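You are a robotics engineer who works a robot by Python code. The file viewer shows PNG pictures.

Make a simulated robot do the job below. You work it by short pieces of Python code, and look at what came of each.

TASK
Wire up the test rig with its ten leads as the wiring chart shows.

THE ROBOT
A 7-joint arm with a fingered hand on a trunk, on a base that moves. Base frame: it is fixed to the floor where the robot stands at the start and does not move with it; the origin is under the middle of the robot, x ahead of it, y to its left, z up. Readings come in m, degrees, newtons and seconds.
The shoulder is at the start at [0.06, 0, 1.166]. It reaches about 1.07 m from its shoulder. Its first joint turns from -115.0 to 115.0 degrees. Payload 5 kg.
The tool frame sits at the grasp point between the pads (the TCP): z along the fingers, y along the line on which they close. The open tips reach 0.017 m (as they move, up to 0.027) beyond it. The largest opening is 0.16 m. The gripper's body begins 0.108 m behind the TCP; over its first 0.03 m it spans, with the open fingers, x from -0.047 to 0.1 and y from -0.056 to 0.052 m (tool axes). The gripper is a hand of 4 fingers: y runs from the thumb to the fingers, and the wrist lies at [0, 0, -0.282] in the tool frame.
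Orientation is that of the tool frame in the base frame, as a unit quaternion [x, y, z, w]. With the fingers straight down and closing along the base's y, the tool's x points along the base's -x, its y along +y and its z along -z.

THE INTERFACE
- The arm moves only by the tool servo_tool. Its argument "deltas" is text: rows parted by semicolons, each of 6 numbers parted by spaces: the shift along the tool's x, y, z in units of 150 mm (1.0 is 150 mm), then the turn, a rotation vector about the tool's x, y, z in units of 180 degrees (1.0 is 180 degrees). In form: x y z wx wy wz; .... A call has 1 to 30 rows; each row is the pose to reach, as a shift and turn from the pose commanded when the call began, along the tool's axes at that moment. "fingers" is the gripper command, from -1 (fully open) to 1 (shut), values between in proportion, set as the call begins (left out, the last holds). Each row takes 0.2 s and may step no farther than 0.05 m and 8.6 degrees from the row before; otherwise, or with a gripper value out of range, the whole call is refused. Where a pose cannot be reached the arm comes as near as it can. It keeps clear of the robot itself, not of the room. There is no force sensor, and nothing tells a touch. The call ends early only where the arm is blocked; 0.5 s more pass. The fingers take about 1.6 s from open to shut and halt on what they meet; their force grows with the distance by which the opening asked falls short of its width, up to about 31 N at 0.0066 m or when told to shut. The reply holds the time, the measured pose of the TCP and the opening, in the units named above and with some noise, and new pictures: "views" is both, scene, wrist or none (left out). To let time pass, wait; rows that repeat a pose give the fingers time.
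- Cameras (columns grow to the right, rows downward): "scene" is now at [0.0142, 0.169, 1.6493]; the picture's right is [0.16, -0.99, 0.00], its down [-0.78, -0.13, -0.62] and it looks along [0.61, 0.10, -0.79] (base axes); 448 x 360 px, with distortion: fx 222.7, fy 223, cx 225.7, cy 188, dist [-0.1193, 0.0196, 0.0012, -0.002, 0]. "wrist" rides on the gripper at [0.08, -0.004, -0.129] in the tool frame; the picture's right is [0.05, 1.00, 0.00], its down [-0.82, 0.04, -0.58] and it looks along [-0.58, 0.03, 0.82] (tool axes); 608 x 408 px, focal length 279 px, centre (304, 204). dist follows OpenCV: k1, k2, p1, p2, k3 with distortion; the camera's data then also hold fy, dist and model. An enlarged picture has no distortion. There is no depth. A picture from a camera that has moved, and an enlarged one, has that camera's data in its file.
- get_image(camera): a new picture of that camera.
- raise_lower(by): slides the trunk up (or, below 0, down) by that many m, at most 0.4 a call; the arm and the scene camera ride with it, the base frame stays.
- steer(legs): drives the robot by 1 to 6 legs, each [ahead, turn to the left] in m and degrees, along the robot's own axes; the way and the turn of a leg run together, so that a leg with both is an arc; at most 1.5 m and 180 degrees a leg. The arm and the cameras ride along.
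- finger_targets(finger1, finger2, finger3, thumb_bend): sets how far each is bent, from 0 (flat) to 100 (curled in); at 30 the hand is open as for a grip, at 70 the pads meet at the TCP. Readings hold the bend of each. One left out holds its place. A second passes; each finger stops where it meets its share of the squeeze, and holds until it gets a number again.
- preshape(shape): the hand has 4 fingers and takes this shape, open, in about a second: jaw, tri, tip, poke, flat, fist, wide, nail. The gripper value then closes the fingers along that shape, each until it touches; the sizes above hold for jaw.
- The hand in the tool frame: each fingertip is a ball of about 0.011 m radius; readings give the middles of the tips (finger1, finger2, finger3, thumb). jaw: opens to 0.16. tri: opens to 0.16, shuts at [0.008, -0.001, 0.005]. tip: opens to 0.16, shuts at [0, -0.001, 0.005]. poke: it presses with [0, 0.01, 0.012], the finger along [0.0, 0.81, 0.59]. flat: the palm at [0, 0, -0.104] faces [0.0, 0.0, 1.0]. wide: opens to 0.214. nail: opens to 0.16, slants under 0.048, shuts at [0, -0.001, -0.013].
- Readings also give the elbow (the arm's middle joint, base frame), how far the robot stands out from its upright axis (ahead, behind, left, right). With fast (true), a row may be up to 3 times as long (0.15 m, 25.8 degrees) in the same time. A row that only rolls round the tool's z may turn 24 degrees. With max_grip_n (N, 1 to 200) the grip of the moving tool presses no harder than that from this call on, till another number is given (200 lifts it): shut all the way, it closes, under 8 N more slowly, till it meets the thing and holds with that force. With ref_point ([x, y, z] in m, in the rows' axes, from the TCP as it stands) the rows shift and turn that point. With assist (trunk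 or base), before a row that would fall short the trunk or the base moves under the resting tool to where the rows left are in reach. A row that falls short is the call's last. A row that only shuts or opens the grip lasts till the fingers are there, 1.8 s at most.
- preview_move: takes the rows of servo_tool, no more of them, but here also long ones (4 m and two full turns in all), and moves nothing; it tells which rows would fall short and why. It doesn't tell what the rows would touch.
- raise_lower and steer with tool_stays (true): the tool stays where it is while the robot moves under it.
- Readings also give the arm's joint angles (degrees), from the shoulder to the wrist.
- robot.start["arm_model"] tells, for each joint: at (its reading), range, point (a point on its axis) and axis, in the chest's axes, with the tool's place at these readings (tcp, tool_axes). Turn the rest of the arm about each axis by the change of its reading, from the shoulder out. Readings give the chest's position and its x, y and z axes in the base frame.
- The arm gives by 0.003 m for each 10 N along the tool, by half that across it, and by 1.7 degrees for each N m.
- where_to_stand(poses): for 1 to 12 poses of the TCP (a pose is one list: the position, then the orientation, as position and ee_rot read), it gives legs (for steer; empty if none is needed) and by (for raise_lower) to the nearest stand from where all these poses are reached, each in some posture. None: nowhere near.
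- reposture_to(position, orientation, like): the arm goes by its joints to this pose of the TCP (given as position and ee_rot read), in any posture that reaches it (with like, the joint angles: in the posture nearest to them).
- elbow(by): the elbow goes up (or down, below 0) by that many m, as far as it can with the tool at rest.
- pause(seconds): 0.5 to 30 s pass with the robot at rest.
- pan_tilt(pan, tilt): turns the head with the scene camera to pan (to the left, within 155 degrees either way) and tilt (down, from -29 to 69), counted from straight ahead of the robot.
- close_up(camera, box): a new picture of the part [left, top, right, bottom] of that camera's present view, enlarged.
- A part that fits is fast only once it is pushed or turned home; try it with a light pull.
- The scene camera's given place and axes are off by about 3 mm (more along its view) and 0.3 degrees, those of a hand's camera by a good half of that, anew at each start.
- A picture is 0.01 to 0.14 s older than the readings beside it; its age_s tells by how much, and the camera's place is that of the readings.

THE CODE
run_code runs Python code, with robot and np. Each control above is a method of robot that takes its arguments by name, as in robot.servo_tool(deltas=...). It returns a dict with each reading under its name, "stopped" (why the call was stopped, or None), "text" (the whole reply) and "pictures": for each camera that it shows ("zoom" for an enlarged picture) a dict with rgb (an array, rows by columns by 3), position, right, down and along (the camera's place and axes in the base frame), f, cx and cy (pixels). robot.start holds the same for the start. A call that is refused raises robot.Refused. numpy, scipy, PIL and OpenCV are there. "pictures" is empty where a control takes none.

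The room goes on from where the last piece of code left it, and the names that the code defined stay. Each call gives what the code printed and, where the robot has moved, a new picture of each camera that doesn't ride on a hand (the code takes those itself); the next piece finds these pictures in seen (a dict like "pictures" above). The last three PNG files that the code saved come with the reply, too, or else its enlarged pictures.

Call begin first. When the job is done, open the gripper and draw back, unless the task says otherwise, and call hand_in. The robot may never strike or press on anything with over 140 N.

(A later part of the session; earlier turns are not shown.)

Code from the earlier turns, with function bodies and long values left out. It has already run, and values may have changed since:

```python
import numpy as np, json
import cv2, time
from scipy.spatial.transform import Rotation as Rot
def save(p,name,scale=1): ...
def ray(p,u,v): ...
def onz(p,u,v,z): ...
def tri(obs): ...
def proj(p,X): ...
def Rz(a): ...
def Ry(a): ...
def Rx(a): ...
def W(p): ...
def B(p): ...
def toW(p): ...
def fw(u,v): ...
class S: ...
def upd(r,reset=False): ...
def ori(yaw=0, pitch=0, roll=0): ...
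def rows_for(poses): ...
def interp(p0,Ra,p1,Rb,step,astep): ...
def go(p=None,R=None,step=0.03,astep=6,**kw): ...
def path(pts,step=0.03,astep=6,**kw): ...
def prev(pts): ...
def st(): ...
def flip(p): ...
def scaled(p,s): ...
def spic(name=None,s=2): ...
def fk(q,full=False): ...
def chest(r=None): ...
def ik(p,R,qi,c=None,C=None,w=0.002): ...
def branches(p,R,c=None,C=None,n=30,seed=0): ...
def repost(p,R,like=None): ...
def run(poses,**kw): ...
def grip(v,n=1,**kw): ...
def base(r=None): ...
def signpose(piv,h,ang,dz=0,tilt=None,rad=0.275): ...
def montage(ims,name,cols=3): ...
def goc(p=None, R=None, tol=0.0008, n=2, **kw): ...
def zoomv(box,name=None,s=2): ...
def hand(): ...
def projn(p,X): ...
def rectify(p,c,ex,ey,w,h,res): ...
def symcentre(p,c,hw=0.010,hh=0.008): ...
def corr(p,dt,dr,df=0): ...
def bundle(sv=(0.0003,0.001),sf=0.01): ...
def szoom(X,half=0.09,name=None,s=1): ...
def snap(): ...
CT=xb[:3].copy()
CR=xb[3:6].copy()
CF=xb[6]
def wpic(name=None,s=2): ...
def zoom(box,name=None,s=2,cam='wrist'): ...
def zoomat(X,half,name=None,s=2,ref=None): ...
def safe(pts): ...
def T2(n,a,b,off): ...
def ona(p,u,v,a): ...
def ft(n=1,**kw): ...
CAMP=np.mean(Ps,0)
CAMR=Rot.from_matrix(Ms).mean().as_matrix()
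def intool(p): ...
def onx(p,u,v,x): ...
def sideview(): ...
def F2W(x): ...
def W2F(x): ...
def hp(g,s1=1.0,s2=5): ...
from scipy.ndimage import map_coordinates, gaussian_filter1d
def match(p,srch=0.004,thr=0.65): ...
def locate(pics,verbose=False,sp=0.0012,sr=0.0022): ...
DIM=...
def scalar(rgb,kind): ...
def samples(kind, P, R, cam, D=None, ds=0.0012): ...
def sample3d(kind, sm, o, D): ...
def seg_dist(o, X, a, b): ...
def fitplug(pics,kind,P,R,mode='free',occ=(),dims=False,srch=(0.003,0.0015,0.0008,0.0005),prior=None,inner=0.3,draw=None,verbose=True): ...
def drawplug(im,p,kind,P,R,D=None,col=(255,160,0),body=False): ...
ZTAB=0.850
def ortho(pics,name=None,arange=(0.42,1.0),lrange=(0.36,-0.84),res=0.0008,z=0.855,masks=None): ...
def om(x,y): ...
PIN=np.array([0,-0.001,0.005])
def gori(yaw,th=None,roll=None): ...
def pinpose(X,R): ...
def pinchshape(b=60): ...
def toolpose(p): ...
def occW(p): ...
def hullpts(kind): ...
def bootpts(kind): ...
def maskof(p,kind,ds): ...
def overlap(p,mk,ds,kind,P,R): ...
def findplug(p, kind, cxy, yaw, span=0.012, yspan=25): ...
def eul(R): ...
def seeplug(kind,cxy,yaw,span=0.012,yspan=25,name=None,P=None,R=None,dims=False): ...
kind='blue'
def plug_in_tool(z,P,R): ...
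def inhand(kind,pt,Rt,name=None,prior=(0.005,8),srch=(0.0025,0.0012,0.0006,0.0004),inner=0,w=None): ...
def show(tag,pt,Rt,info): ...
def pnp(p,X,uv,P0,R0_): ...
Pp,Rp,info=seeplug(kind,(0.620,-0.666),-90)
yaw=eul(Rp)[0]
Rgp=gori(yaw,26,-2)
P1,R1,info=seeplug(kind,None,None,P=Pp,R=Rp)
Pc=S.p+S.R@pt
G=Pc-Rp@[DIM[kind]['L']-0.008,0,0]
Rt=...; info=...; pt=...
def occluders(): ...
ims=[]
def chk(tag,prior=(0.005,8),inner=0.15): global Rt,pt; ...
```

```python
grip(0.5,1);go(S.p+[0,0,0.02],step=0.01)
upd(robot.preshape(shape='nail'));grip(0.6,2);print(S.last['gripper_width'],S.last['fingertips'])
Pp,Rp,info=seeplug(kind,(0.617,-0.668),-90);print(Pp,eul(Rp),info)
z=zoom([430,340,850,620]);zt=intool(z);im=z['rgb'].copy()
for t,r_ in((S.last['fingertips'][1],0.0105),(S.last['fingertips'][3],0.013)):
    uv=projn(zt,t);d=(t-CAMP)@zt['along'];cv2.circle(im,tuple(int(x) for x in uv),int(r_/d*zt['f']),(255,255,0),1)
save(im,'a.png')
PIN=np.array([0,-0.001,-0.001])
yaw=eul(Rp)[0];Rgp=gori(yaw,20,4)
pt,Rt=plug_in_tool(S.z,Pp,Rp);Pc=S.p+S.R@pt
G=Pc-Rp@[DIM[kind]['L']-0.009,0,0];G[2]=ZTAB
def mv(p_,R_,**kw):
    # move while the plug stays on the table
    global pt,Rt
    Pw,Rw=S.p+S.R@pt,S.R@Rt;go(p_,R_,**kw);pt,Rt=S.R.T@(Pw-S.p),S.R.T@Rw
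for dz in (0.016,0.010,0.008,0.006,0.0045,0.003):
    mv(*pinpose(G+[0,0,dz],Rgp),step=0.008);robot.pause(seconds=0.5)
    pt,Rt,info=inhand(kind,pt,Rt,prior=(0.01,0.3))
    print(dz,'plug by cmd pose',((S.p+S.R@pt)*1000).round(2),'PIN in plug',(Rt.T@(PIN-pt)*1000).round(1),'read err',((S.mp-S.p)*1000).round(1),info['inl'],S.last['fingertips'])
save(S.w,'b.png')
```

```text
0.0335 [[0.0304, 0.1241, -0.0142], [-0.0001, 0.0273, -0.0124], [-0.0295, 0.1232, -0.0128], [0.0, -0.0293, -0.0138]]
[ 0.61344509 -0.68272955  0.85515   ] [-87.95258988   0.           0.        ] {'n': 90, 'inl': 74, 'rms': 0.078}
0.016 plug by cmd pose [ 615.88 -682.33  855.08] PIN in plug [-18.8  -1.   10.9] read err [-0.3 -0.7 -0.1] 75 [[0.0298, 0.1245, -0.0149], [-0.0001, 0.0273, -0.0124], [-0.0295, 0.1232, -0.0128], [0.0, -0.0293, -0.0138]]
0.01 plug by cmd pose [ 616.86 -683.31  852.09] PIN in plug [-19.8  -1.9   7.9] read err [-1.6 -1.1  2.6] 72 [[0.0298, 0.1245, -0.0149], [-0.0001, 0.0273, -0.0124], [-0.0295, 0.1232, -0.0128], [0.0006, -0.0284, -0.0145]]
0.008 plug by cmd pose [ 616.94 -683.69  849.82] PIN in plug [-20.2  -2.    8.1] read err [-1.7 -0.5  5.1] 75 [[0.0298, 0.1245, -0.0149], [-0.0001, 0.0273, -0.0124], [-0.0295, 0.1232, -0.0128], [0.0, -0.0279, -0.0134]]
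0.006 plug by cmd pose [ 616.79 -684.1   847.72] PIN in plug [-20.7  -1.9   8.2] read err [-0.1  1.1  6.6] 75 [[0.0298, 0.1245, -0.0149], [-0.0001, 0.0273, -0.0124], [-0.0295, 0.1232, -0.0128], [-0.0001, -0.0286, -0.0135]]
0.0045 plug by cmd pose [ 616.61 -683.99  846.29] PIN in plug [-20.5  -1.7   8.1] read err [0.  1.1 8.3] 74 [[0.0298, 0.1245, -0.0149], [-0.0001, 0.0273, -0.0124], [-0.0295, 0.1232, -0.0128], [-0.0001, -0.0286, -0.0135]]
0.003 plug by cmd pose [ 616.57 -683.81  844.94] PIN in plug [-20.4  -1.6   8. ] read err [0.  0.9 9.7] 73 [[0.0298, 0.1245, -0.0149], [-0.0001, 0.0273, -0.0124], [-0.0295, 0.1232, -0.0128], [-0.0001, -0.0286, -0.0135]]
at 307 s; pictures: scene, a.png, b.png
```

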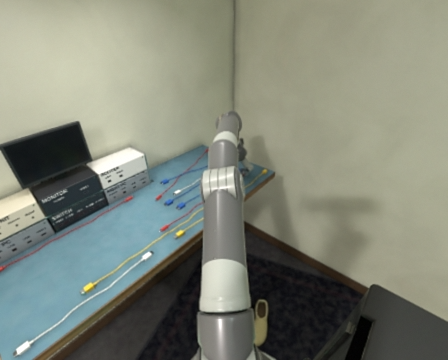

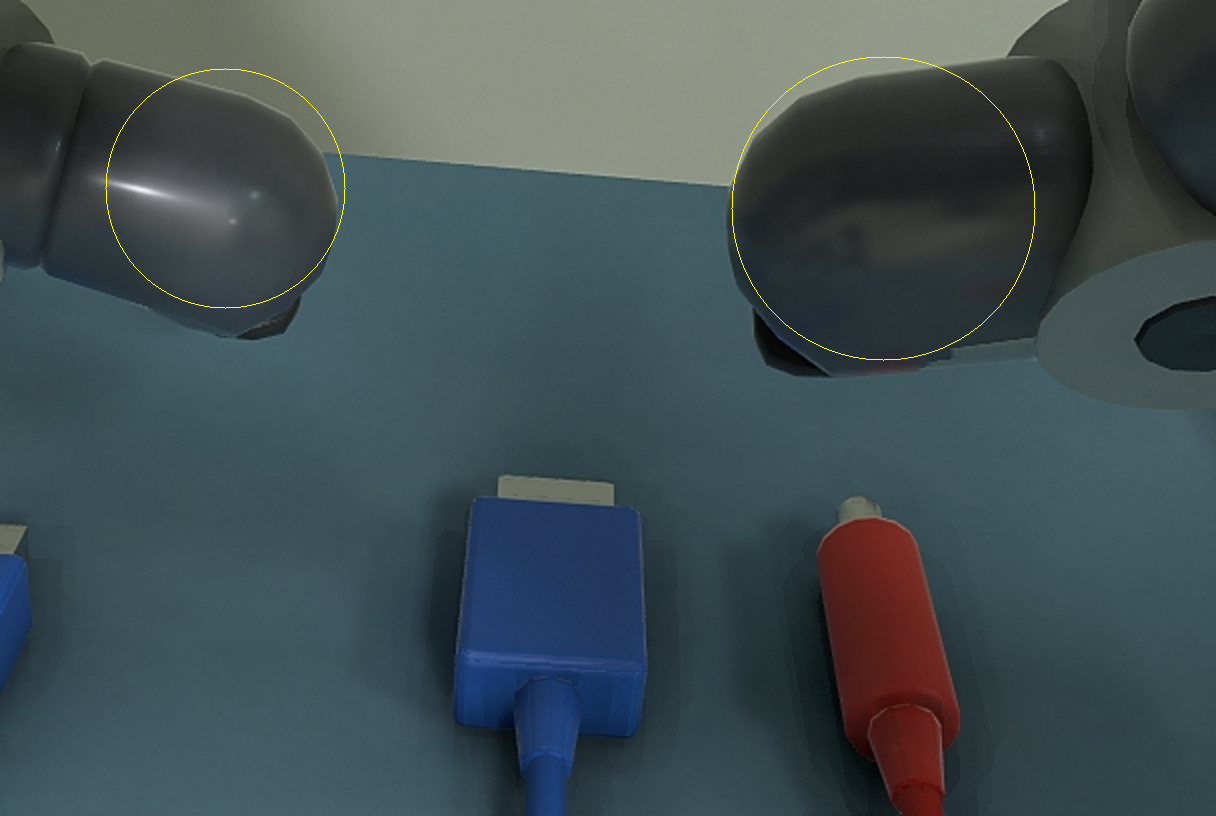

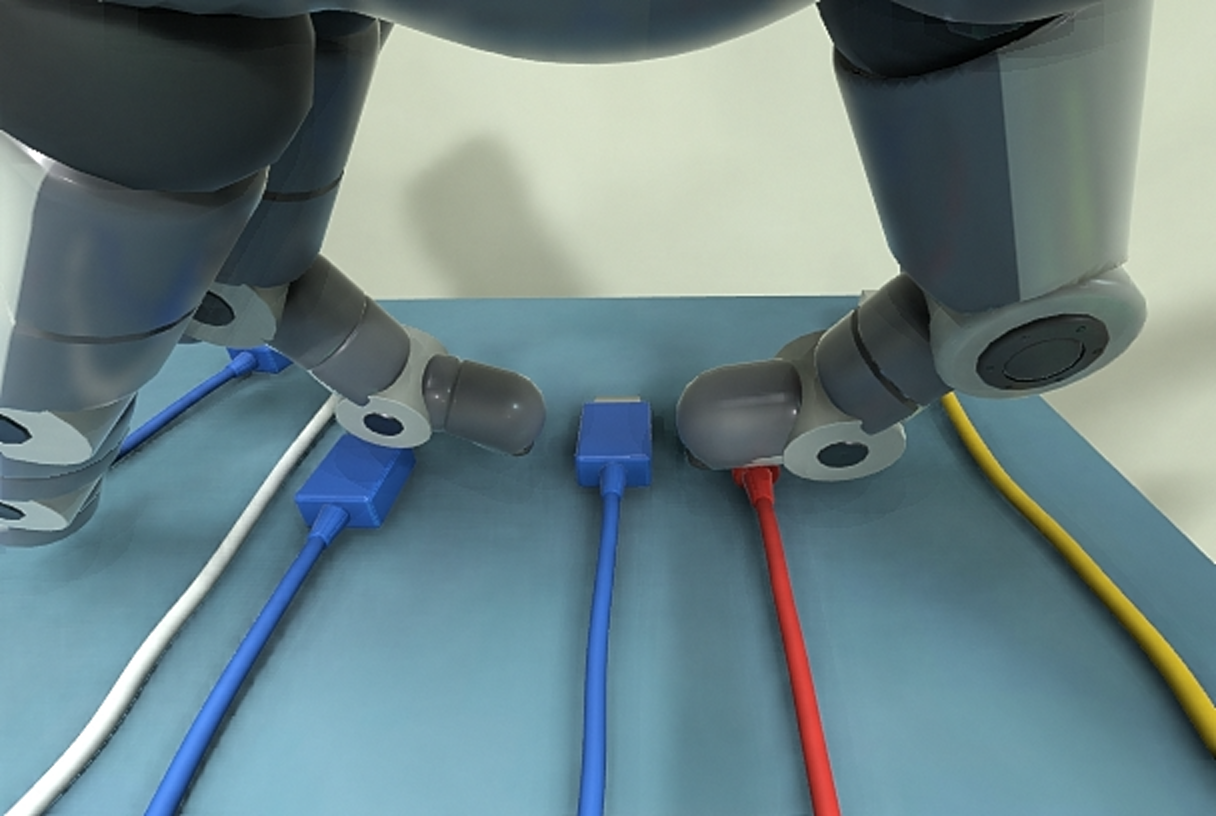

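```python
go(S.p+[0,0,0.06],step=0.015)
CAMP=CAMP-CAMR@np.array([-0.0006,0.0014,0])   # from the fingertips' outlines
CT=CT-np.array([-0.0006,0.0014,0])*0
kind='white'
pts=[(np.array([0.58,-0.45,0.98]),gori(-90,20,4)),pinpose([0.514,-0.078,0.89],gori(-90,20,4))]
if safe(pts): path(pts)
st();robot.pan_tilt(pan=-15,tilt=50)
Pp,Rp,info=seeplug(kind,(0.514,-0.081),-90,name='b.png');print(Pp,eul(Rp),info)
save(S.w,'a.png')
```

```text
t 313.6 p [ 0.5183 -0.0775  0.887 ] err mm [ 3.2  0.9 -2.1] rot err [-0.07 -0.18 -0.34] w 0.0333 q [-1.8, -3.8, 0.8, 121.7, -43.2, 72.1, -4.9] trunk [-0.515, 0.475]
[ 0.51751115 -0.09209271  0.854     ] [-88.29078633   0.           0.        ] {'n': 76, 'inl': 68, 'rms': 0.048}
at 315 s; pictures: scene, b.png, a.png
```

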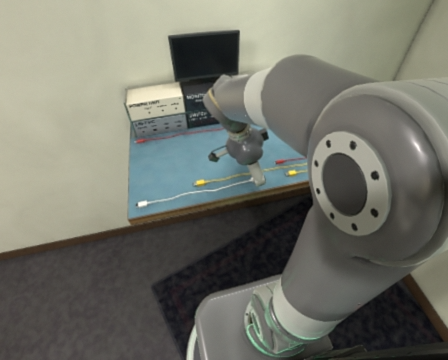

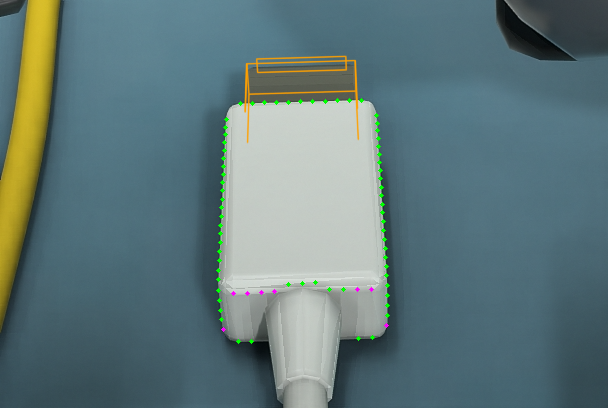

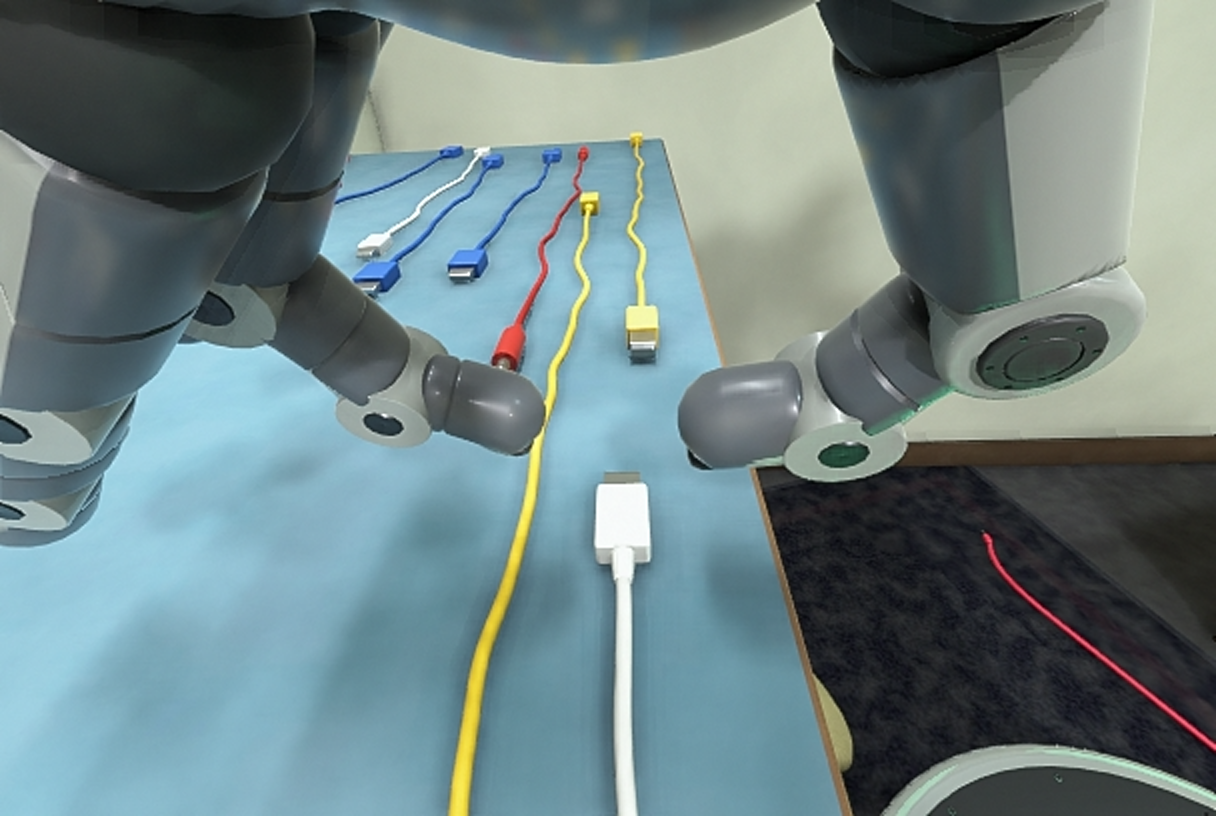

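```python
def sync(g=0.7,p=None):
    # blend the noisy readings into the tracked commanded pose (free air only)
    p=p or toW(robot.get_image(camera='wrist')['pictures']['wrist'])
    if p['rgb'].shape[1]==608 and 'age_s' in p and p['right']@S.R[:,1]>0: p=corr(flip(p),CT,CR,CF)
    t,R=toolpose(p)
    Rm=Rot.from_matrix([R,S.mR]).mean().as_matrix()
    S.R=Rot.from_rotvec(g*Rot.from_matrix(Rm@S.R.T).as_rotvec()).as_matrix()@S.R
    S.p=S.p+g*((t+S.mp)/2-S.p)
# keep world estimates of the camera consistent with the fingertip-based mounting
CT=CT-np.array([-0.0006,0.0014,0])
sync(0.9)
Pp,Rp,info=seeplug(kind,None,None,P=Pp,R=Rp)
pt,Rt=plug_in_tool(S.z,Pp,Rp)
pt,Rt,info=inhand(kind,pt,Rt,prior=(0.01,0.3));print(S.p+S.R@pt,Pp,info)
yaw=eul(S.R@Rt)[0];Rgp=gori(yaw,20,4);Rp=Rz(yaw)
def descend(Rgp,back,heights,lat=0.0,verbose=True):
    # heights: of PIN over the plug's axis
    global pt,Rt
    for h in heights:
        Pw=S.p+S.R@pt;Rw=Rz(eul(S.R@Rt)[0])
        G=Pw+Rw@[-(DIM[kind]['L']-back),lat,h]
        mv(*pinpose(G,Rgp),step=0.008);robot.pause(seconds=0.5)
        pt,Rt,info=inhand(kind,pt,Rt,prior=(0.01,0.3))
        got=Rt.T@(PIN-pt)
        if verbose: print(h,'PIN in plug',(got*1000).round(1),'read err',((S.mp-S.p)*1000).round(1),info['inl'],S.last['fingertips'][1],S.last['fingertips'][3])
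        if got[2]-h>0.0008 and h<0.008: print('touch');return got[2]
descend(Rgp,0.008,(0.012,0.006,0.004,0.002,0.0005,-0.001))
save(S.w,'a.png')
```

```text
[ 0.51694159 -0.09318874  0.85475516] [ 0.5169592  -0.09414776  0.854     ] {'n': 65, 'inl': 64, 'rms': 0.023}
0.012 PIN in plug [-18.3  -1.1  13.5] read err [-0.2  1.   2.6] 64 [-0.0001, 0.0273, -0.0124] [0.0001, -0.0295, -0.0145]
0.006 PIN in plug [-18.2  -0.1   6.5] read err [0.4 1.5 1.3] 65 [-0.0001, 0.0273, -0.0124] [0.0001, -0.0295, -0.0145]
0.004 PIN in plug [-18.7  -1.1   4.6] read err [-1.9  2.1  1.7] 65 [-0.0001, 0.0273, -0.0124] [0.0001, -0.0295, -0.0145]
0.002 PIN in plug [-17.4  -0.2   3. ] read err [-2.2  0.4  1.6] 35 [-0.0001, 0.0273, -0.0124] [0.0001, -0.0295, -0.0145]
touch
at 320 s; pictures: scene, a.png
```

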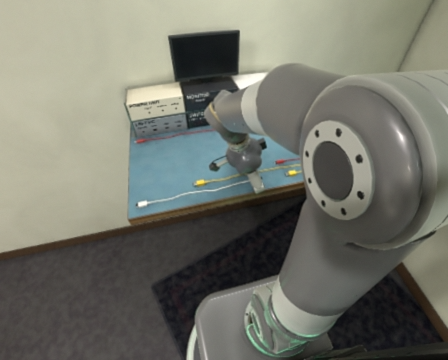

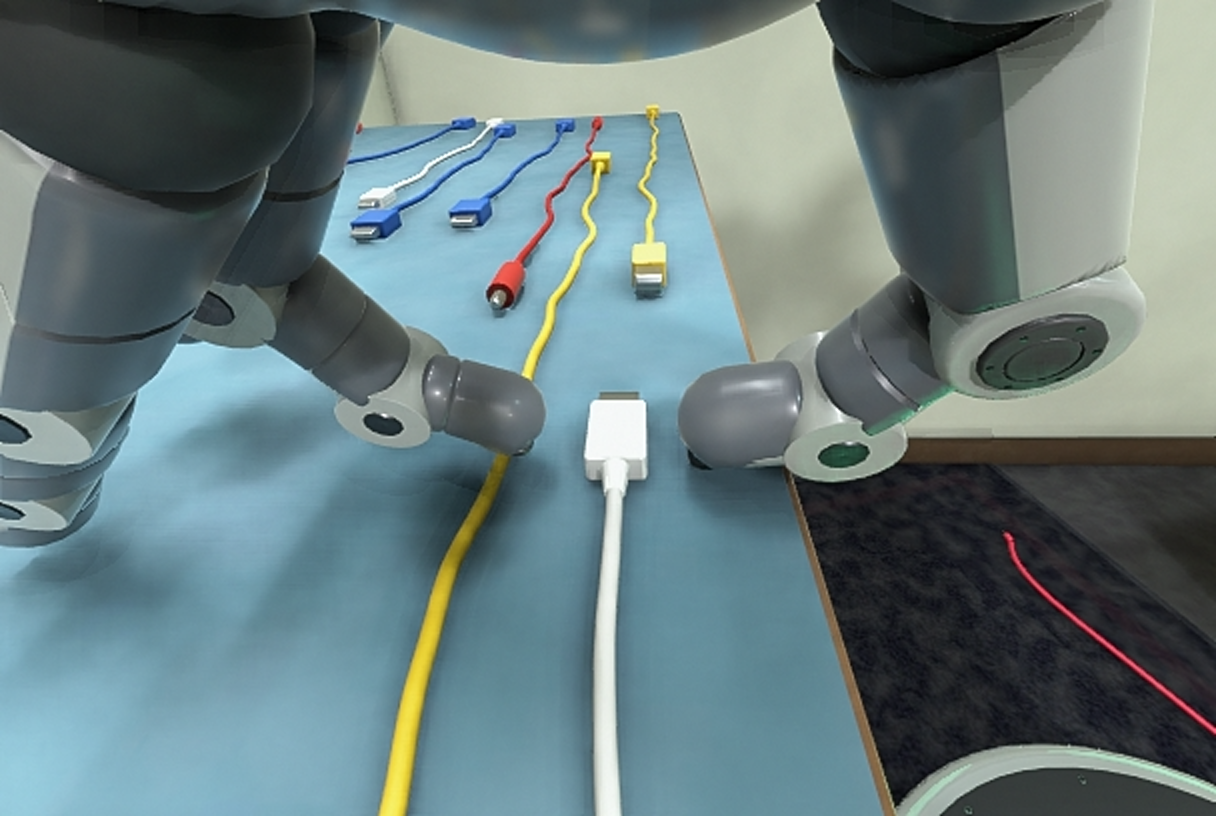

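```python
ims=[]
for k_ in range(3):
    mv(S.p-[0,0,0.0012],S.R);robot.pause(seconds=0.5)
    pt,Rt,info=inhand(kind,pt,Rt,prior=(0.01,0.3));ims.append(S.dr)
    print('PIN in plug',(Rt.T@(PIN-pt)*1000).round(1),'read err',((S.mp-S.p)*1000).round(1),info,S.last['fingertips'])
ims.append(cv2.resize(szoom(S.mp,0.04)['rgb'],(608,408)))
montage(ims,'a.png',2)
```

```text
PIN in plug [-15.9  -0.2   0.6] read err [-1.9  0.9  2.3] {'n': 65, 'inl': 47, 'rms': 0.056} [[0.0298, 0.1245, -0.0149], [-0.0001, 0.0273, -0.0124], [-0.0295, 0.1232, -0.0128], [0.0001, -0.0295, -0.0145]]
PIN in plug [-15.9  -0.6   0.3] read err [-2.8  0.9  1.2] {'n': 65, 'inl': 65, 'rms': 0.033} [[0.0298, 0.1245, -0.0149], [-0.0001, 0.0273, -0.0124], [-0.0295, 0.1232, -0.0128], [0.0001, -0.0295, -0.0145]]
PIN in plug [-16.1  -0.6  -0.8] read err [-2.   0.8  2.2] {'n': 65, 'inl': 65, 'rms': 0.033} [[0.0298, 0.1245, -0.0149], [-0.0001, 0.0273, -0.0124], [-0.0295, 0.1232, -0.0128], [0.0001, -0.0295, -0.0145]]
at 323 s; pictures: scene, a.png
```

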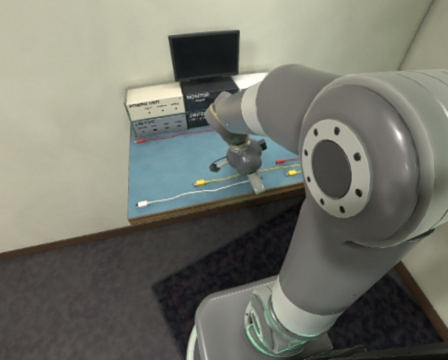

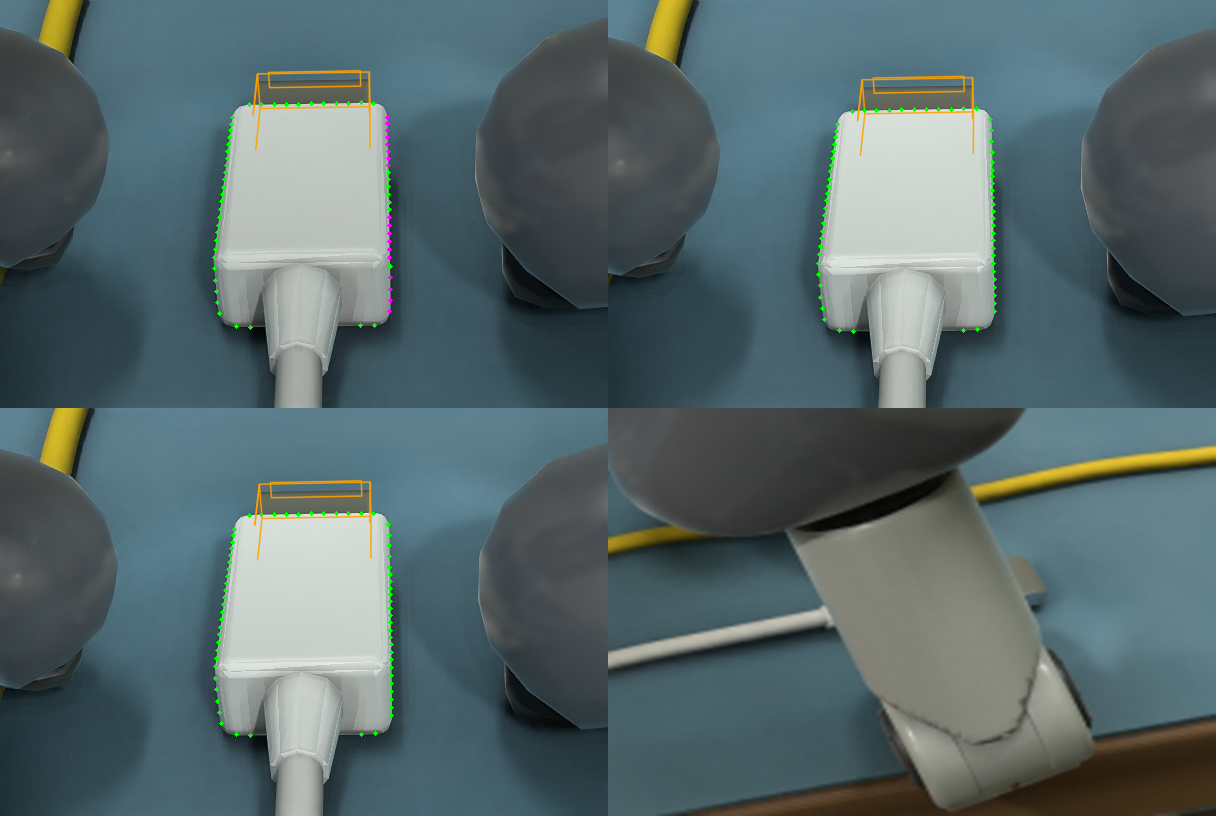

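```python
def fitplug(pics,kind,P,R,mode='free',occ=(),dims=False,srch=(0.003,0.0015,0.0008,0.0005),prior=None,inner=0.3,draw=None,verbose=True):
    P=np.array(P,float);R=np.array(R);D=dict(DIM[kind]);P0,R0_=P.copy(),R.copy()
    sc=[cv2.GaussianBlur(scalar(p['rgb'],kind),(0,0),0.7) for p in pics]
    gr=[cv2.GaussianBlur(p['rgb'].astype(np.float32).mean(2),(0,0),1.2) for p in pics]
    SM=samples(kind,P,R,P+1);pr_=prior or (0.01,20)
    for sr in srch:
        M=[]
        for ip,p in enumerate(pics):
            o=R.T@(p['position']-P);h,w=sc[ip].shape
            for sm in SM:
                x,n,tg,ty=sample3d(kind,sm,o,D)
                if ty<0 or (ty==1 and (inner==0 or sr>0.0016)): continue
                X=P+R@x
                if any(seg_dist(p['position'],X,a,b)<r for a,b,r in occ): continue
                if seg_dist(o,x,np.array([-D['L']-0.002,0,0]),np.array([-D['L']-0.03,0,-0.002]))<0.0040: continue
                if ty==1 and x[0]>-0.002: continue
                if o[0]>0.003 and x[0]>-0.002 and abs(x[1])<D['w']/2+0.002 and x[2]<0: continue
                uv=projn(p,X);t2=projn(p,X+R@tg*1e-4)-uv
                if np.linalg.norm(t2)<1e-9: continue
                t2/=np.linalg.norm(t2);n2=np.array([-t2[1],t2[0]])
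                if n2@(projn(p,X+R@n*1e-4)-uv)<0:n2=-n2
                mpp=((X-p['position'])@p['along'])/p['f']
                k=int(sr/mpp)+3
                if min(uv)<k or uv[0]>w-k or uv[1]>h-k: continue
                ss=np.arange(-k,k+1.);tt=np.linspace(-1,1,5)*0.0004/mpp
                pts=uv+ss[:,None,None]*n2+tt[None,:,None]*t2
                pr=map_coordinates((sc if ty==0 else gr)[ip],[pts[...,1],pts[...,0]],order=1).mean(1)
                sg=max(0.7,(0.00006 if ty==0 else 0.0003)/mpp)
                g=-gaussian_filter1d(pr,sg,order=1,mode='nearest')*sg*2.5
                if ty==1:g=abs(g)
                i=int(np.argmax(g*np.exp(-0.5*(ss/k)**2)))
                if i<1 or i>=len(g)-1 or g[i]<(10 if ty==0 else 6): continue
                den=g[i-1]-2*g[i]+g[i+1];off=ss[i]+(np.clip(0.5*(g[i-1]-g[i+1])/den,-1,1) if den<0 else 0)
                M.append((ip,x,uv+off*n2,n2,mpp,1.0 if ty==0 else inner))
        if len(M)<8: print('fit: too few edges',len(M)); return P0,R0_,dict(n=0,rms=9,inl=0)
        IP=np.array([m[0] for m in M]);X=np.array([m[1] for m in M]);UV=np.array([m[2] for m in M]);N2=np.array([m[3] for m in M]);WG=np.array([m[4]*m[5] for m in M])/0.00005
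        def unpack(z):
            Dn=dict(D);Xn=X
            if dims:
                Dn['L']+=z[6];Dn['W']+=z[7];Dn['H']=Dn['H']+z[8] if kind!='red' else Dn['W']
                Xn=X*[Dn[k]/D[k] for k in 'LWH']
            if mode=='table': return P+[z[0],z[1],0],Rz(np.degrees(z[5]/0.02))@R,Dn,Xn
            return P+z[:3],R@Rot.from_rotvec(z[3:6]/0.02).as_matrix(),Dn,Xn
        def f(z):
            Pn,Rn,Dn,Xn=unpack(z);r=np.zeros(len(M))
            for ip,p in enumerate(pics):
                m=IP==ip;r[m]=((projn(p,Pn+Xn[m]@Rn.T)-UV[m])*N2[m]).sum(1)*WG[m]
            e=Rot.from_matrix(R0_.T@Rn).as_rotvec(degrees=True)
            if kind=='red': e[0]*=20
            return np.r_[r,3*(Pn-P0)/pr_[0],3*e/pr_[1],z/0.02]
        z=np.zeros(9 if dims else 6)
        for c in np.geomspace(sr/0.00005/2,max(1.5,sr/0.00005/10),10):
            r=f(z);J=np.stack([(f(z+1e-6*e)-r)/1e-6 for e in np.eye(len(z))],1)
            wv=np.ones(len(r));wv[:len(M)]=1/(1+(r[:len(M)]/c)**2)
            z=z-np.linalg.solve(J.T@(J*wv[:,None]),J.T@(wv*r))
        res=f(z)[:len(M)];P,R,D,_=unpack(z)
    inl=abs(res)<2.5
    info=dict(n=len(M),inl=int(inl.sum()),rms=round(float(np.sqrt(np.mean(res[inl]**2))*0.05),3))
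    if dims: info['D']={k:round(float(D[k]*1000),2) for k in 'LWH'}
    if draw is not None:
        for ip,p in enumerate(pics):
            im=p['rgb'].copy();drawplug(im,p,kind,P,R,D)
            for m,ok in zip(M,inl):
                if m[0]==ip: cv2.circle(im,tuple(int(round(x)) for x in m[2]),2,(0,255,0) if ok else (255,0,255),-1)
            draw.append(im)
    return P,R,info
def occluders():
    f=np.array(S.last['fingertips'])
    return [(f[1],f[1]+[0,0.026,-0.008],0.0115),(f[3],f[3]+[0,-0.021,-0.007],0.0142),(f[1]+[0,-0.003,0.010],f[1]+[0,0,0.010],0.0055),(f[3]+[0,0.005,0.012],f[3]+[0,0,0.012],0.0055)]
ims=[]
chk('open',prior=(0.01,0.3),inner=0)
descend(Rgp,0.008,(0.001,),verbose=True)
grip(1,1,max_grip_n=6);grip(1,3);chk('shut')
go(S.p+[0,0,0.012],step=0.006);chk('lift')
upd(robot.pause(seconds=4));chk('wait')
montage(ims,'a.png',2)
```

```text
open tool [-15.41  -0.34   3.42] ypr [-88.3  -1.3  -0.2] f [-19.5  26.9  12.1] th [-20.5 -29.9   9.8] {'n': 66, 'inl': 66, 'rms': 0.033} w 0.0333 [1.0, 67.0, 2.0, 52.0]
0.001 PIN in plug [-18.2   0.2   1.3] read err [-2.1  0.7  2.2] 66 [-0.0001, 0.0273, -0.0124] [0.0001, -0.0295, -0.0145]
shut tool [-17.2   -2.41   6.24] ypr [-88.8  -1.9   2.1] f [-21.4  14.1  12.8] th [-22.5 -17.2  13.1] {'n': 30, 'inl': 30, 'rms': 0.03} w 0.0079 [15.0, 74.0, 22.0, 57.0]
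lift tool [-17.28  -2.49   6.32] ypr [-89.   -2.1   2.2] f [-21.5  14.1  12.9] th [-22.5 -17.1  13.3] {'n': 30, 'inl': 30, 'rms': 0.031} w 0.0079 [22.0, 74.0, 27.0, 57.0]
wait tool [-17.27  -2.51   6.3 ] ypr [-89.   -2.1   2.1] f [-21.5  14.1  12.9] th [-22.4 -17.1  13.3] {'n': 30, 'inl': 30, 'rms': 0.032} w 0.0079 [22.0, 74.0, 27.0, 57.0]
at 331 s; pictures: scene, a.png
```

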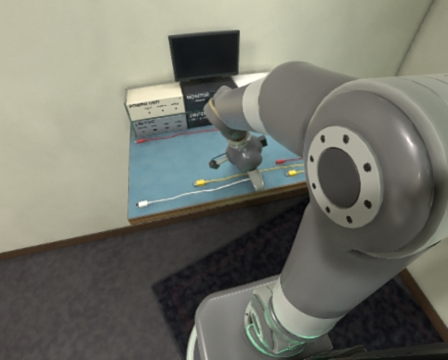

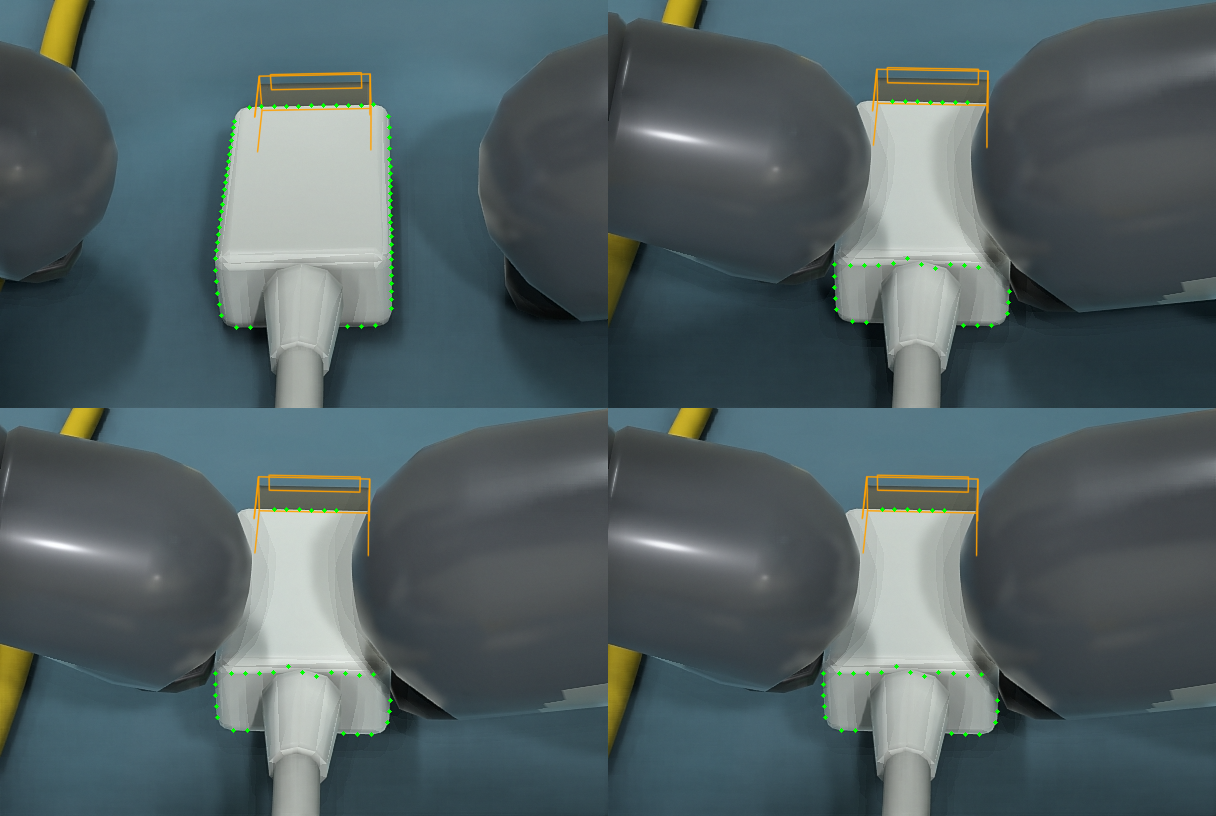

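```python
print(S.last['fingertips'])
go(S.p-[0,0,0.012],step=0.006);grip(0.6,1)
mv(S.p+[0,0,0.012],S.R)
ims=[];chk('open',prior=(0.01,3),inner=0)
yaw=eul(S.R@Rt)[0];Rgp=gori(yaw+8,28,4.5)
descend(Rgp,0.0065,(0.010,0.004,0.0012),lat=0.001)
grip(1,1,max_grip_n=8);grip(1,3);chk('shut');print(S.last['fingertips'])
go(S.p+[0,0,0.012],step=0.006);chk('lift')
upd(robot.pause(seconds=8));chk('wait');print(S.last['fingertips'])
montage(ims,'a.png',2);save(S.w,'b.png')
```

```text
[[0.03, 0.1001, 0.0027], [-0.0007, 0.0122, -0.0121], [-0.0303, 0.0942, 0.0037], [0.0, -0.019, -0.0138]]
open tool [-12.53  -4.72  17.06] ypr [-89.4  -1.3  -0. ] f [-22.   30.4  25.9] th [-21.4 -26.3  23.1] {'n': 66, 'inl': 66, 'rms': 0.027} w 0.0324 [2.0, 67.0, 1.0, 52.0]
0.01 PIN in plug [-19.7   1.7  10.4] read err [-0.7 -0.7  2. ] 59 [0.0002, 0.0278, -0.0122] [0.0002, -0.029, -0.0135]
0.004 PIN in plug [-19.2  -0.7   3.6] read err [-2.  -0.9  2. ] 59 [0.0002, 0.0278, -0.0122] [0.0002, -0.029, -0.0135]
0.0012 PIN in plug [-19.7   1.6   2.6] read err [-2.4 -1.3  2.4] 59 [0.0002, 0.0278, -0.0122] [0.0002, -0.029, -0.0135]
touch
shut tool [-17.23  -3.56  10.95] ypr [-85.5  -2.1   0.8] f [-26.7  14.   13.2] th [-24.8 -18.3  12.9] {'n': 28, 'inl': 28, 'rms': 0.026} w 0.0063 [10.0, 73.0, 16.0, 58.0]
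[[0.0304, 0.1143, -0.006], [0.0006, 0.0131, -0.0111], [-0.0293, 0.1059, 0.0003], [0.0001, -0.0192, -0.013]]
lift tool [-17.24  -3.38  10.93] ypr [-85.   -2.3   1.2] f [-26.5  14.2  13.1] th [-24.9 -18.1  13.1] {'n': 30, 'inl': 30, 'rms': 0.026} w 0.0063 [15.0, 73.0, 16.0, 58.0]
wait tool [-17.24  -3.37  10.92] ypr [-85.   -2.3   1.2] f [-26.5  14.2  13.1] th [-25.  -18.1  13.1] {'n': 30, 'inl': 30, 'rms': 0.027} w 0.0063 [15.0, 73.0, 16.0, 58.0]
[[0.0304, 0.1085, -0.0005], [0.0006, 0.0131, -0.0111], [-0.0293, 0.1059, 0.0003], [0.0001, -0.0192, -0.013]]
at 349 s; pictures: scene, a.png, b.png
```

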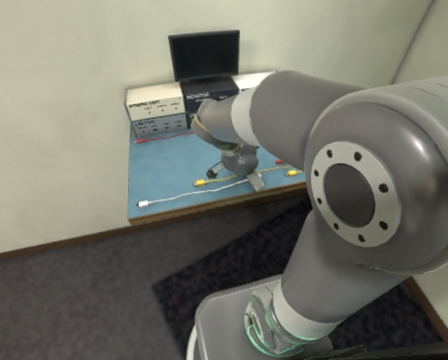

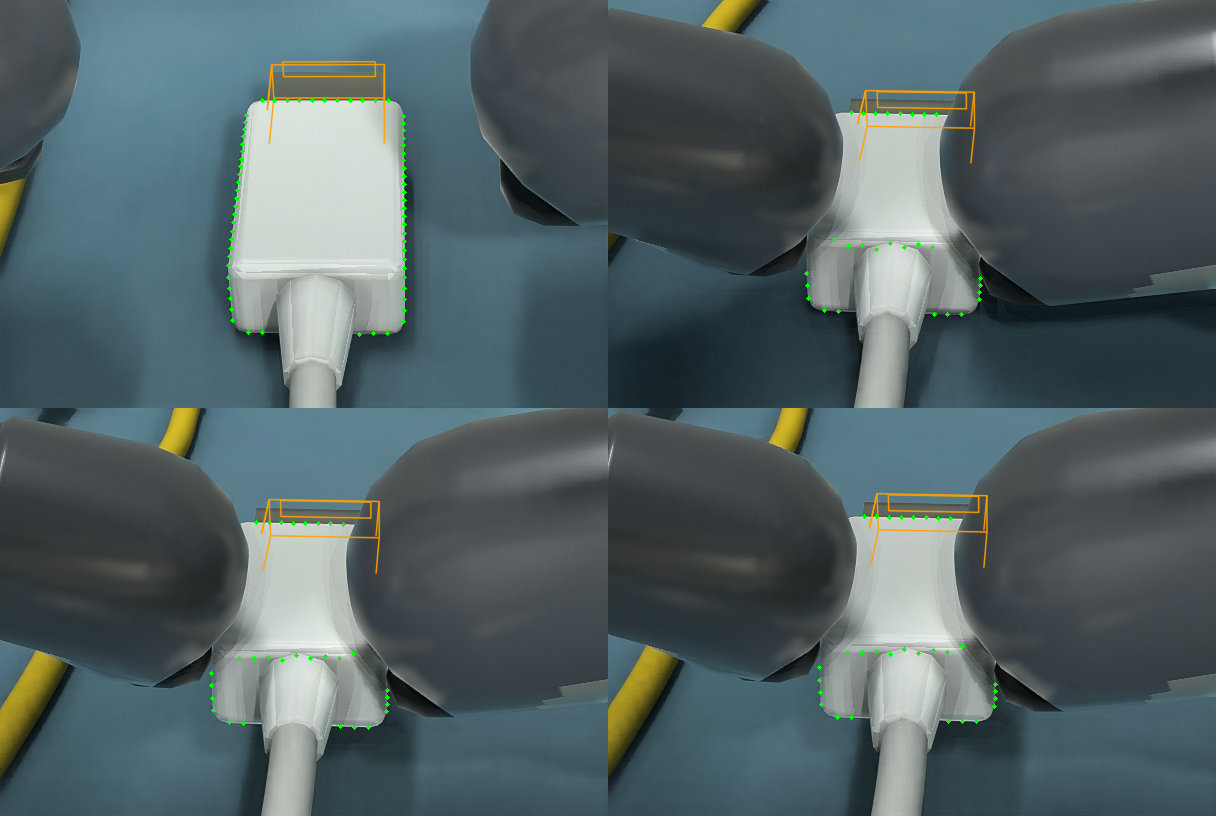

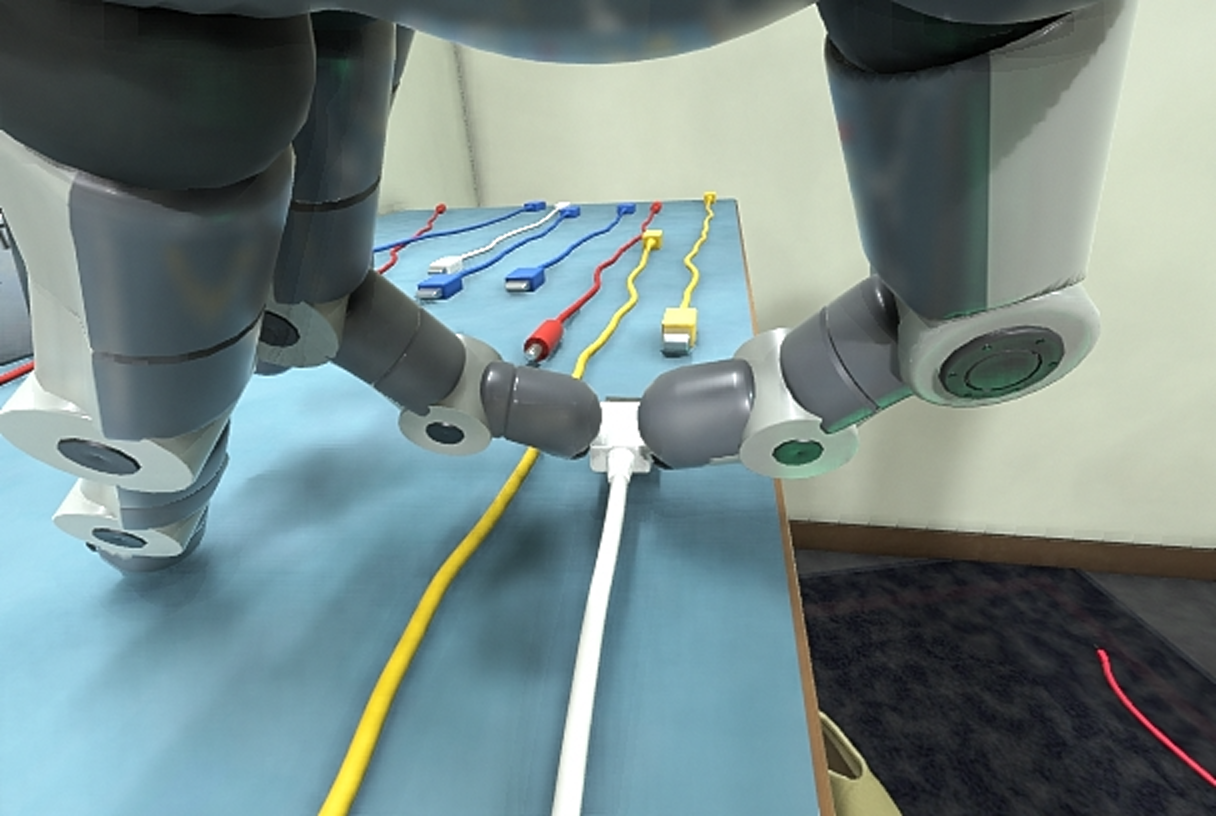

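```python
ims=[]
grip(0.96,4);print(S.last['bend'],S.last['fingertips']);chk('0.96')
for k_ in range(6):
    ft(1,finger1=0,finger3=100);print(S.last['bend'],S.last['fingertips'])
    if k_ in (0,): chk('ft')
    if S.last['bend'][2]>=99:break
chk('curled')
upd(robot.pause(seconds=8));go(S.p+[0,0,0.003]);chk('wait');print(S.last['fingertips'])
montage(ims,'a.png',2);save(S.w,'b.png')
```

```text
[15.0, 73.0, 16.0, 58.0] [[0.0304, 0.1085, -0.0005], [0.0006, 0.0131, -0.0111], [-0.0293, 0.1059, 0.0003], [0.0001, -0.0192, -0.013]]
0.96 tool [-17.2   -3.34  10.88] ypr [-84.9  -2.3   1.3] f [-26.4  14.2  13.1] th [-24.9 -18.1  13.1] {'n': 30, 'inl': 30, 'rms': 0.026} w 0.0063 [15.0, 73.0, 16.0, 58.0]
[12.0, 73.0, 29.0, 58.0] [[0.0295, 0.1122, -0.0043], [0.0006, 0.0131, -0.0111], [-0.0298, 0.0902, 0.0087], [0.0001, -0.0192, -0.013]]
ft tool [-17.24  -2.98  10.92] ypr [-84.6  -2.4  -0.3] f [-26.4  13.6  13.5] th [-25.1 -18.7  12.6] {'n': 29, 'inl': 29, 'rms': 0.027} w 0.1195 [12.0, 73.0, 29.0, 58.0]
[14.0, 73.0, 41.0, 58.0] [[0.0298, 0.1084, -0.0025], [0.0006, 0.0131, -0.0111], [-0.0303, 0.064, 0.0166], [0.0001, -0.0192, -0.013]]
[8.0, 73.0, 49.0, 58.0] [[0.0296, 0.117, -0.0079], [0.0006, 0.0131, -0.0111], [-0.0299, 0.0462, 0.0191], [0.0001, -0.0192, -0.013]]
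[2.0, 75.0, 57.0, 90.0] [[0.03, 0.1228, -0.0127], [0.0002, 0.0101, -0.0128], [-0.03, 0.0272, 0.0183], [0.0008, -0.0179, -0.0116]]
[6.0, 75.0, 65.0, 56.0] [[0.0299, 0.1178, -0.0095], [-0.0003, 0.0089, -0.0128], [-0.0305, 0.0137, 0.0143], [-0.0001, -0.0166, -0.0135]]
[14.0, 75.0, 68.0, 56.0] [[0.0303, 0.1083, -0.0024], [-0.0003, 0.0089, -0.0128], [-0.0297, 0.0079, 0.0133], [-0.0001, -0.0166, -0.0135]]
fit: too few edges 5
curled tool [-17.24  -2.98  10.92] ypr [-84.6  -2.4  -0.3] f [-26.1   9.3  15. ] th [-25.2 -16.1  13.4] {'n': 0, 'rms': 9, 'inl': 0} w 0.1147 [14.0, 75.0, 68.0, 56.0]
fit: too few edges 5
wait tool [-17.24  -2.98  10.92] ypr [-84.6  -2.4  -0.3] f [-26.1   9.3  15. ] th [-25.2 -16.1  13.4] {'n': 0, 'rms': 9, 'inl': 0} w 0.1134 [15.0, 75.0, 68.0, 56.0]
[[0.0299, 0.1072, -0.0014], [-0.0003, 0.0089, -0.0128], [-0.0297, 0.0079, 0.0133], [-0.0001, -0.0166, -0.0135]]
at 366 s; pictures: scene, a.png, b.png
```

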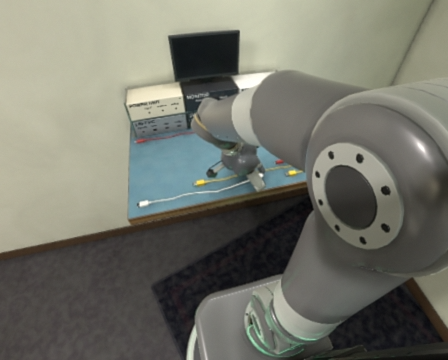

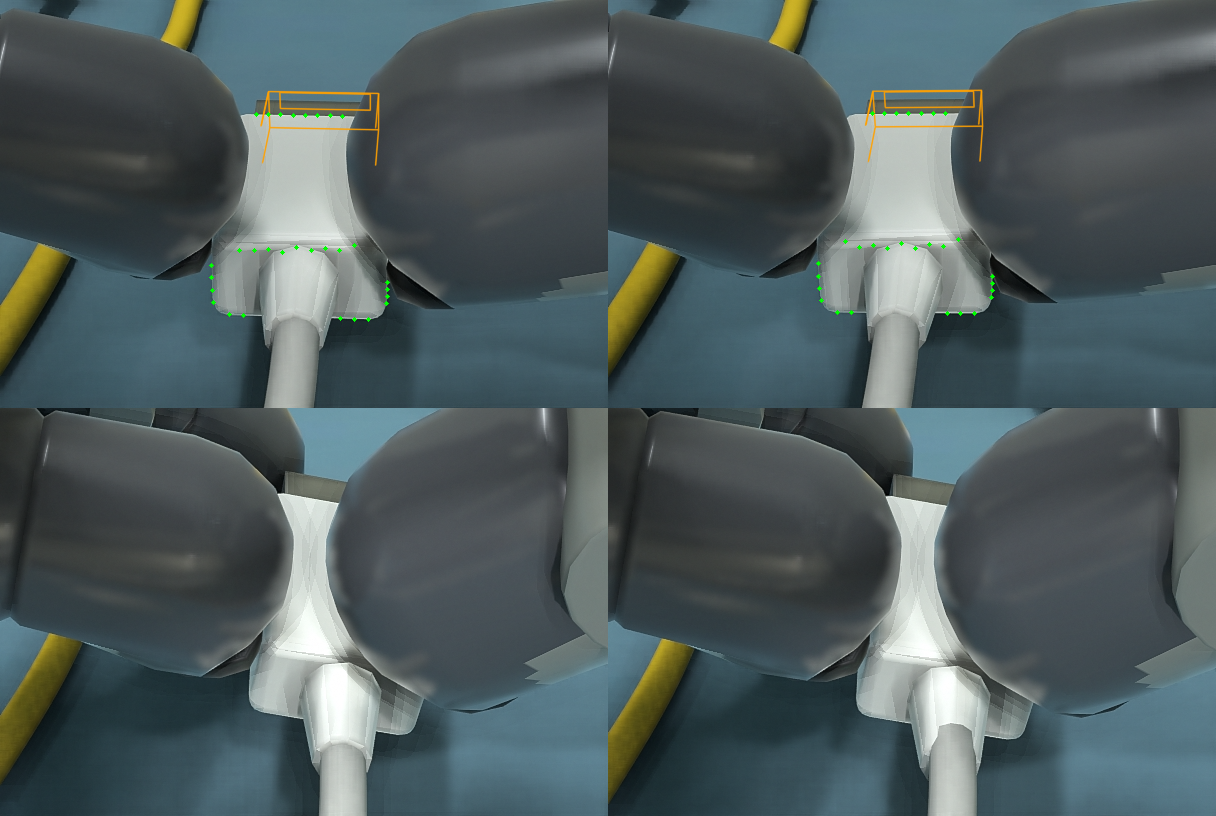

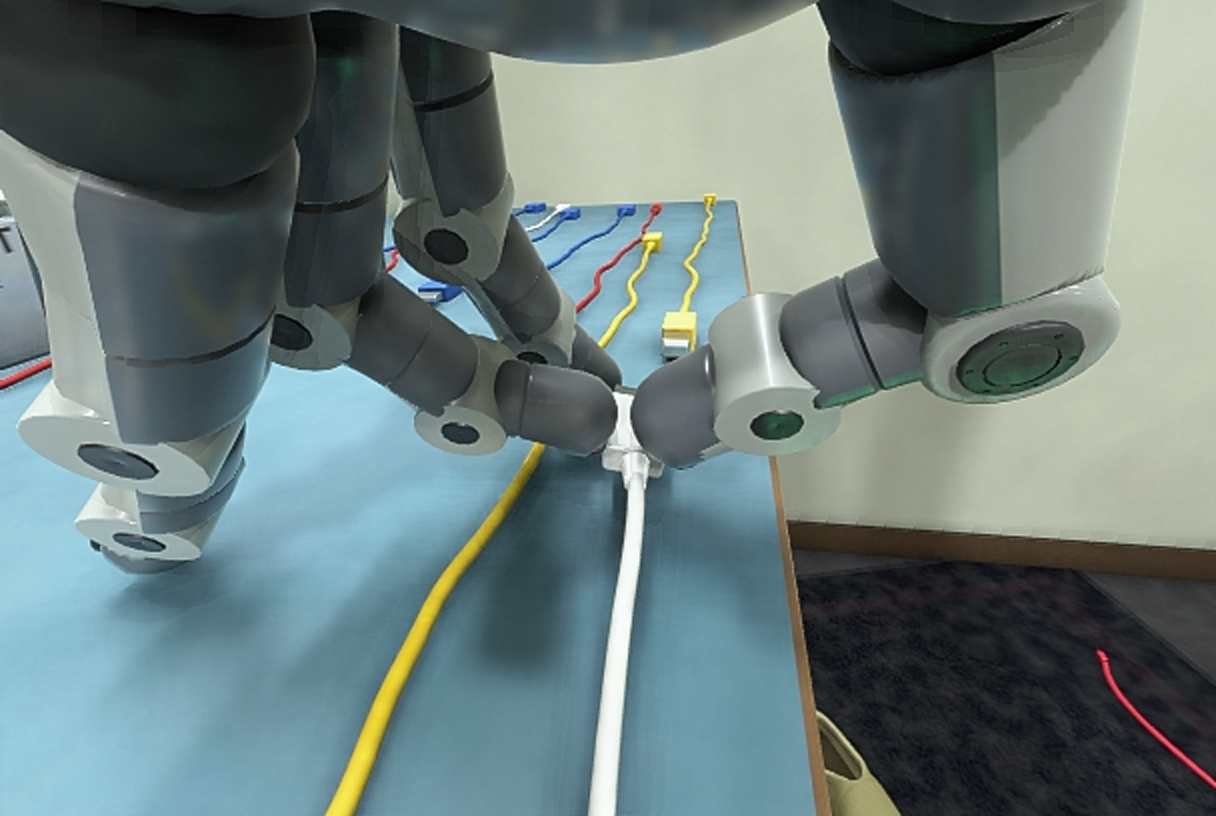

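```python
go(S.p-[0,0,0.010],step=0.005)
grip(0.6,2,max_grip_n=200);print(S.last['shape'],S.last['fingertips'])
go(S.p+[0,0,0.03],step=0.01)
def nailprep(v):
    upd(robot.preshape(shape='nail'));grip(v,2,max_grip_n=200)
    for k in range(6):
        ft(1,finger3=100,finger1=0)
        if S.last['bend'][2]>=99: break
    print('prep',k+1,S.last['bend'],S.last['fingertips'])
nailprep(0.72)
sync()
Pp,Rp,info=seeplug(kind,(0.517,-0.081),-88,name='b.png');print(Pp,eul(Rp),info)
pt,Rt=plug_in_tool(S.z,Pp,Rp)
save(S.w,'a.png')
```

```text
nail [[0.03, 0.1103, -0.0029], [-0.0001, 0.0118, -0.0125], [-0.0299, 0.0256, 0.0171], [-0.0003, -0.0199, -0.0131]]
prep 5 [0.0, 70.0, 100.0, 57.0] [[0.03, 0.126, -0.0153], [0.0, 0.0216, -0.0119], [-0.0299, -0.0257, -0.0517], [0.0002, -0.0238, -0.0145]]
[ 0.51329511 -0.09978466  0.854     ] [-85.07818589   0.           0.        ] {'n': 77, 'inl': 45, 'rms': 0.062}
at 380 s; pictures: scene, b.png, a.png
```

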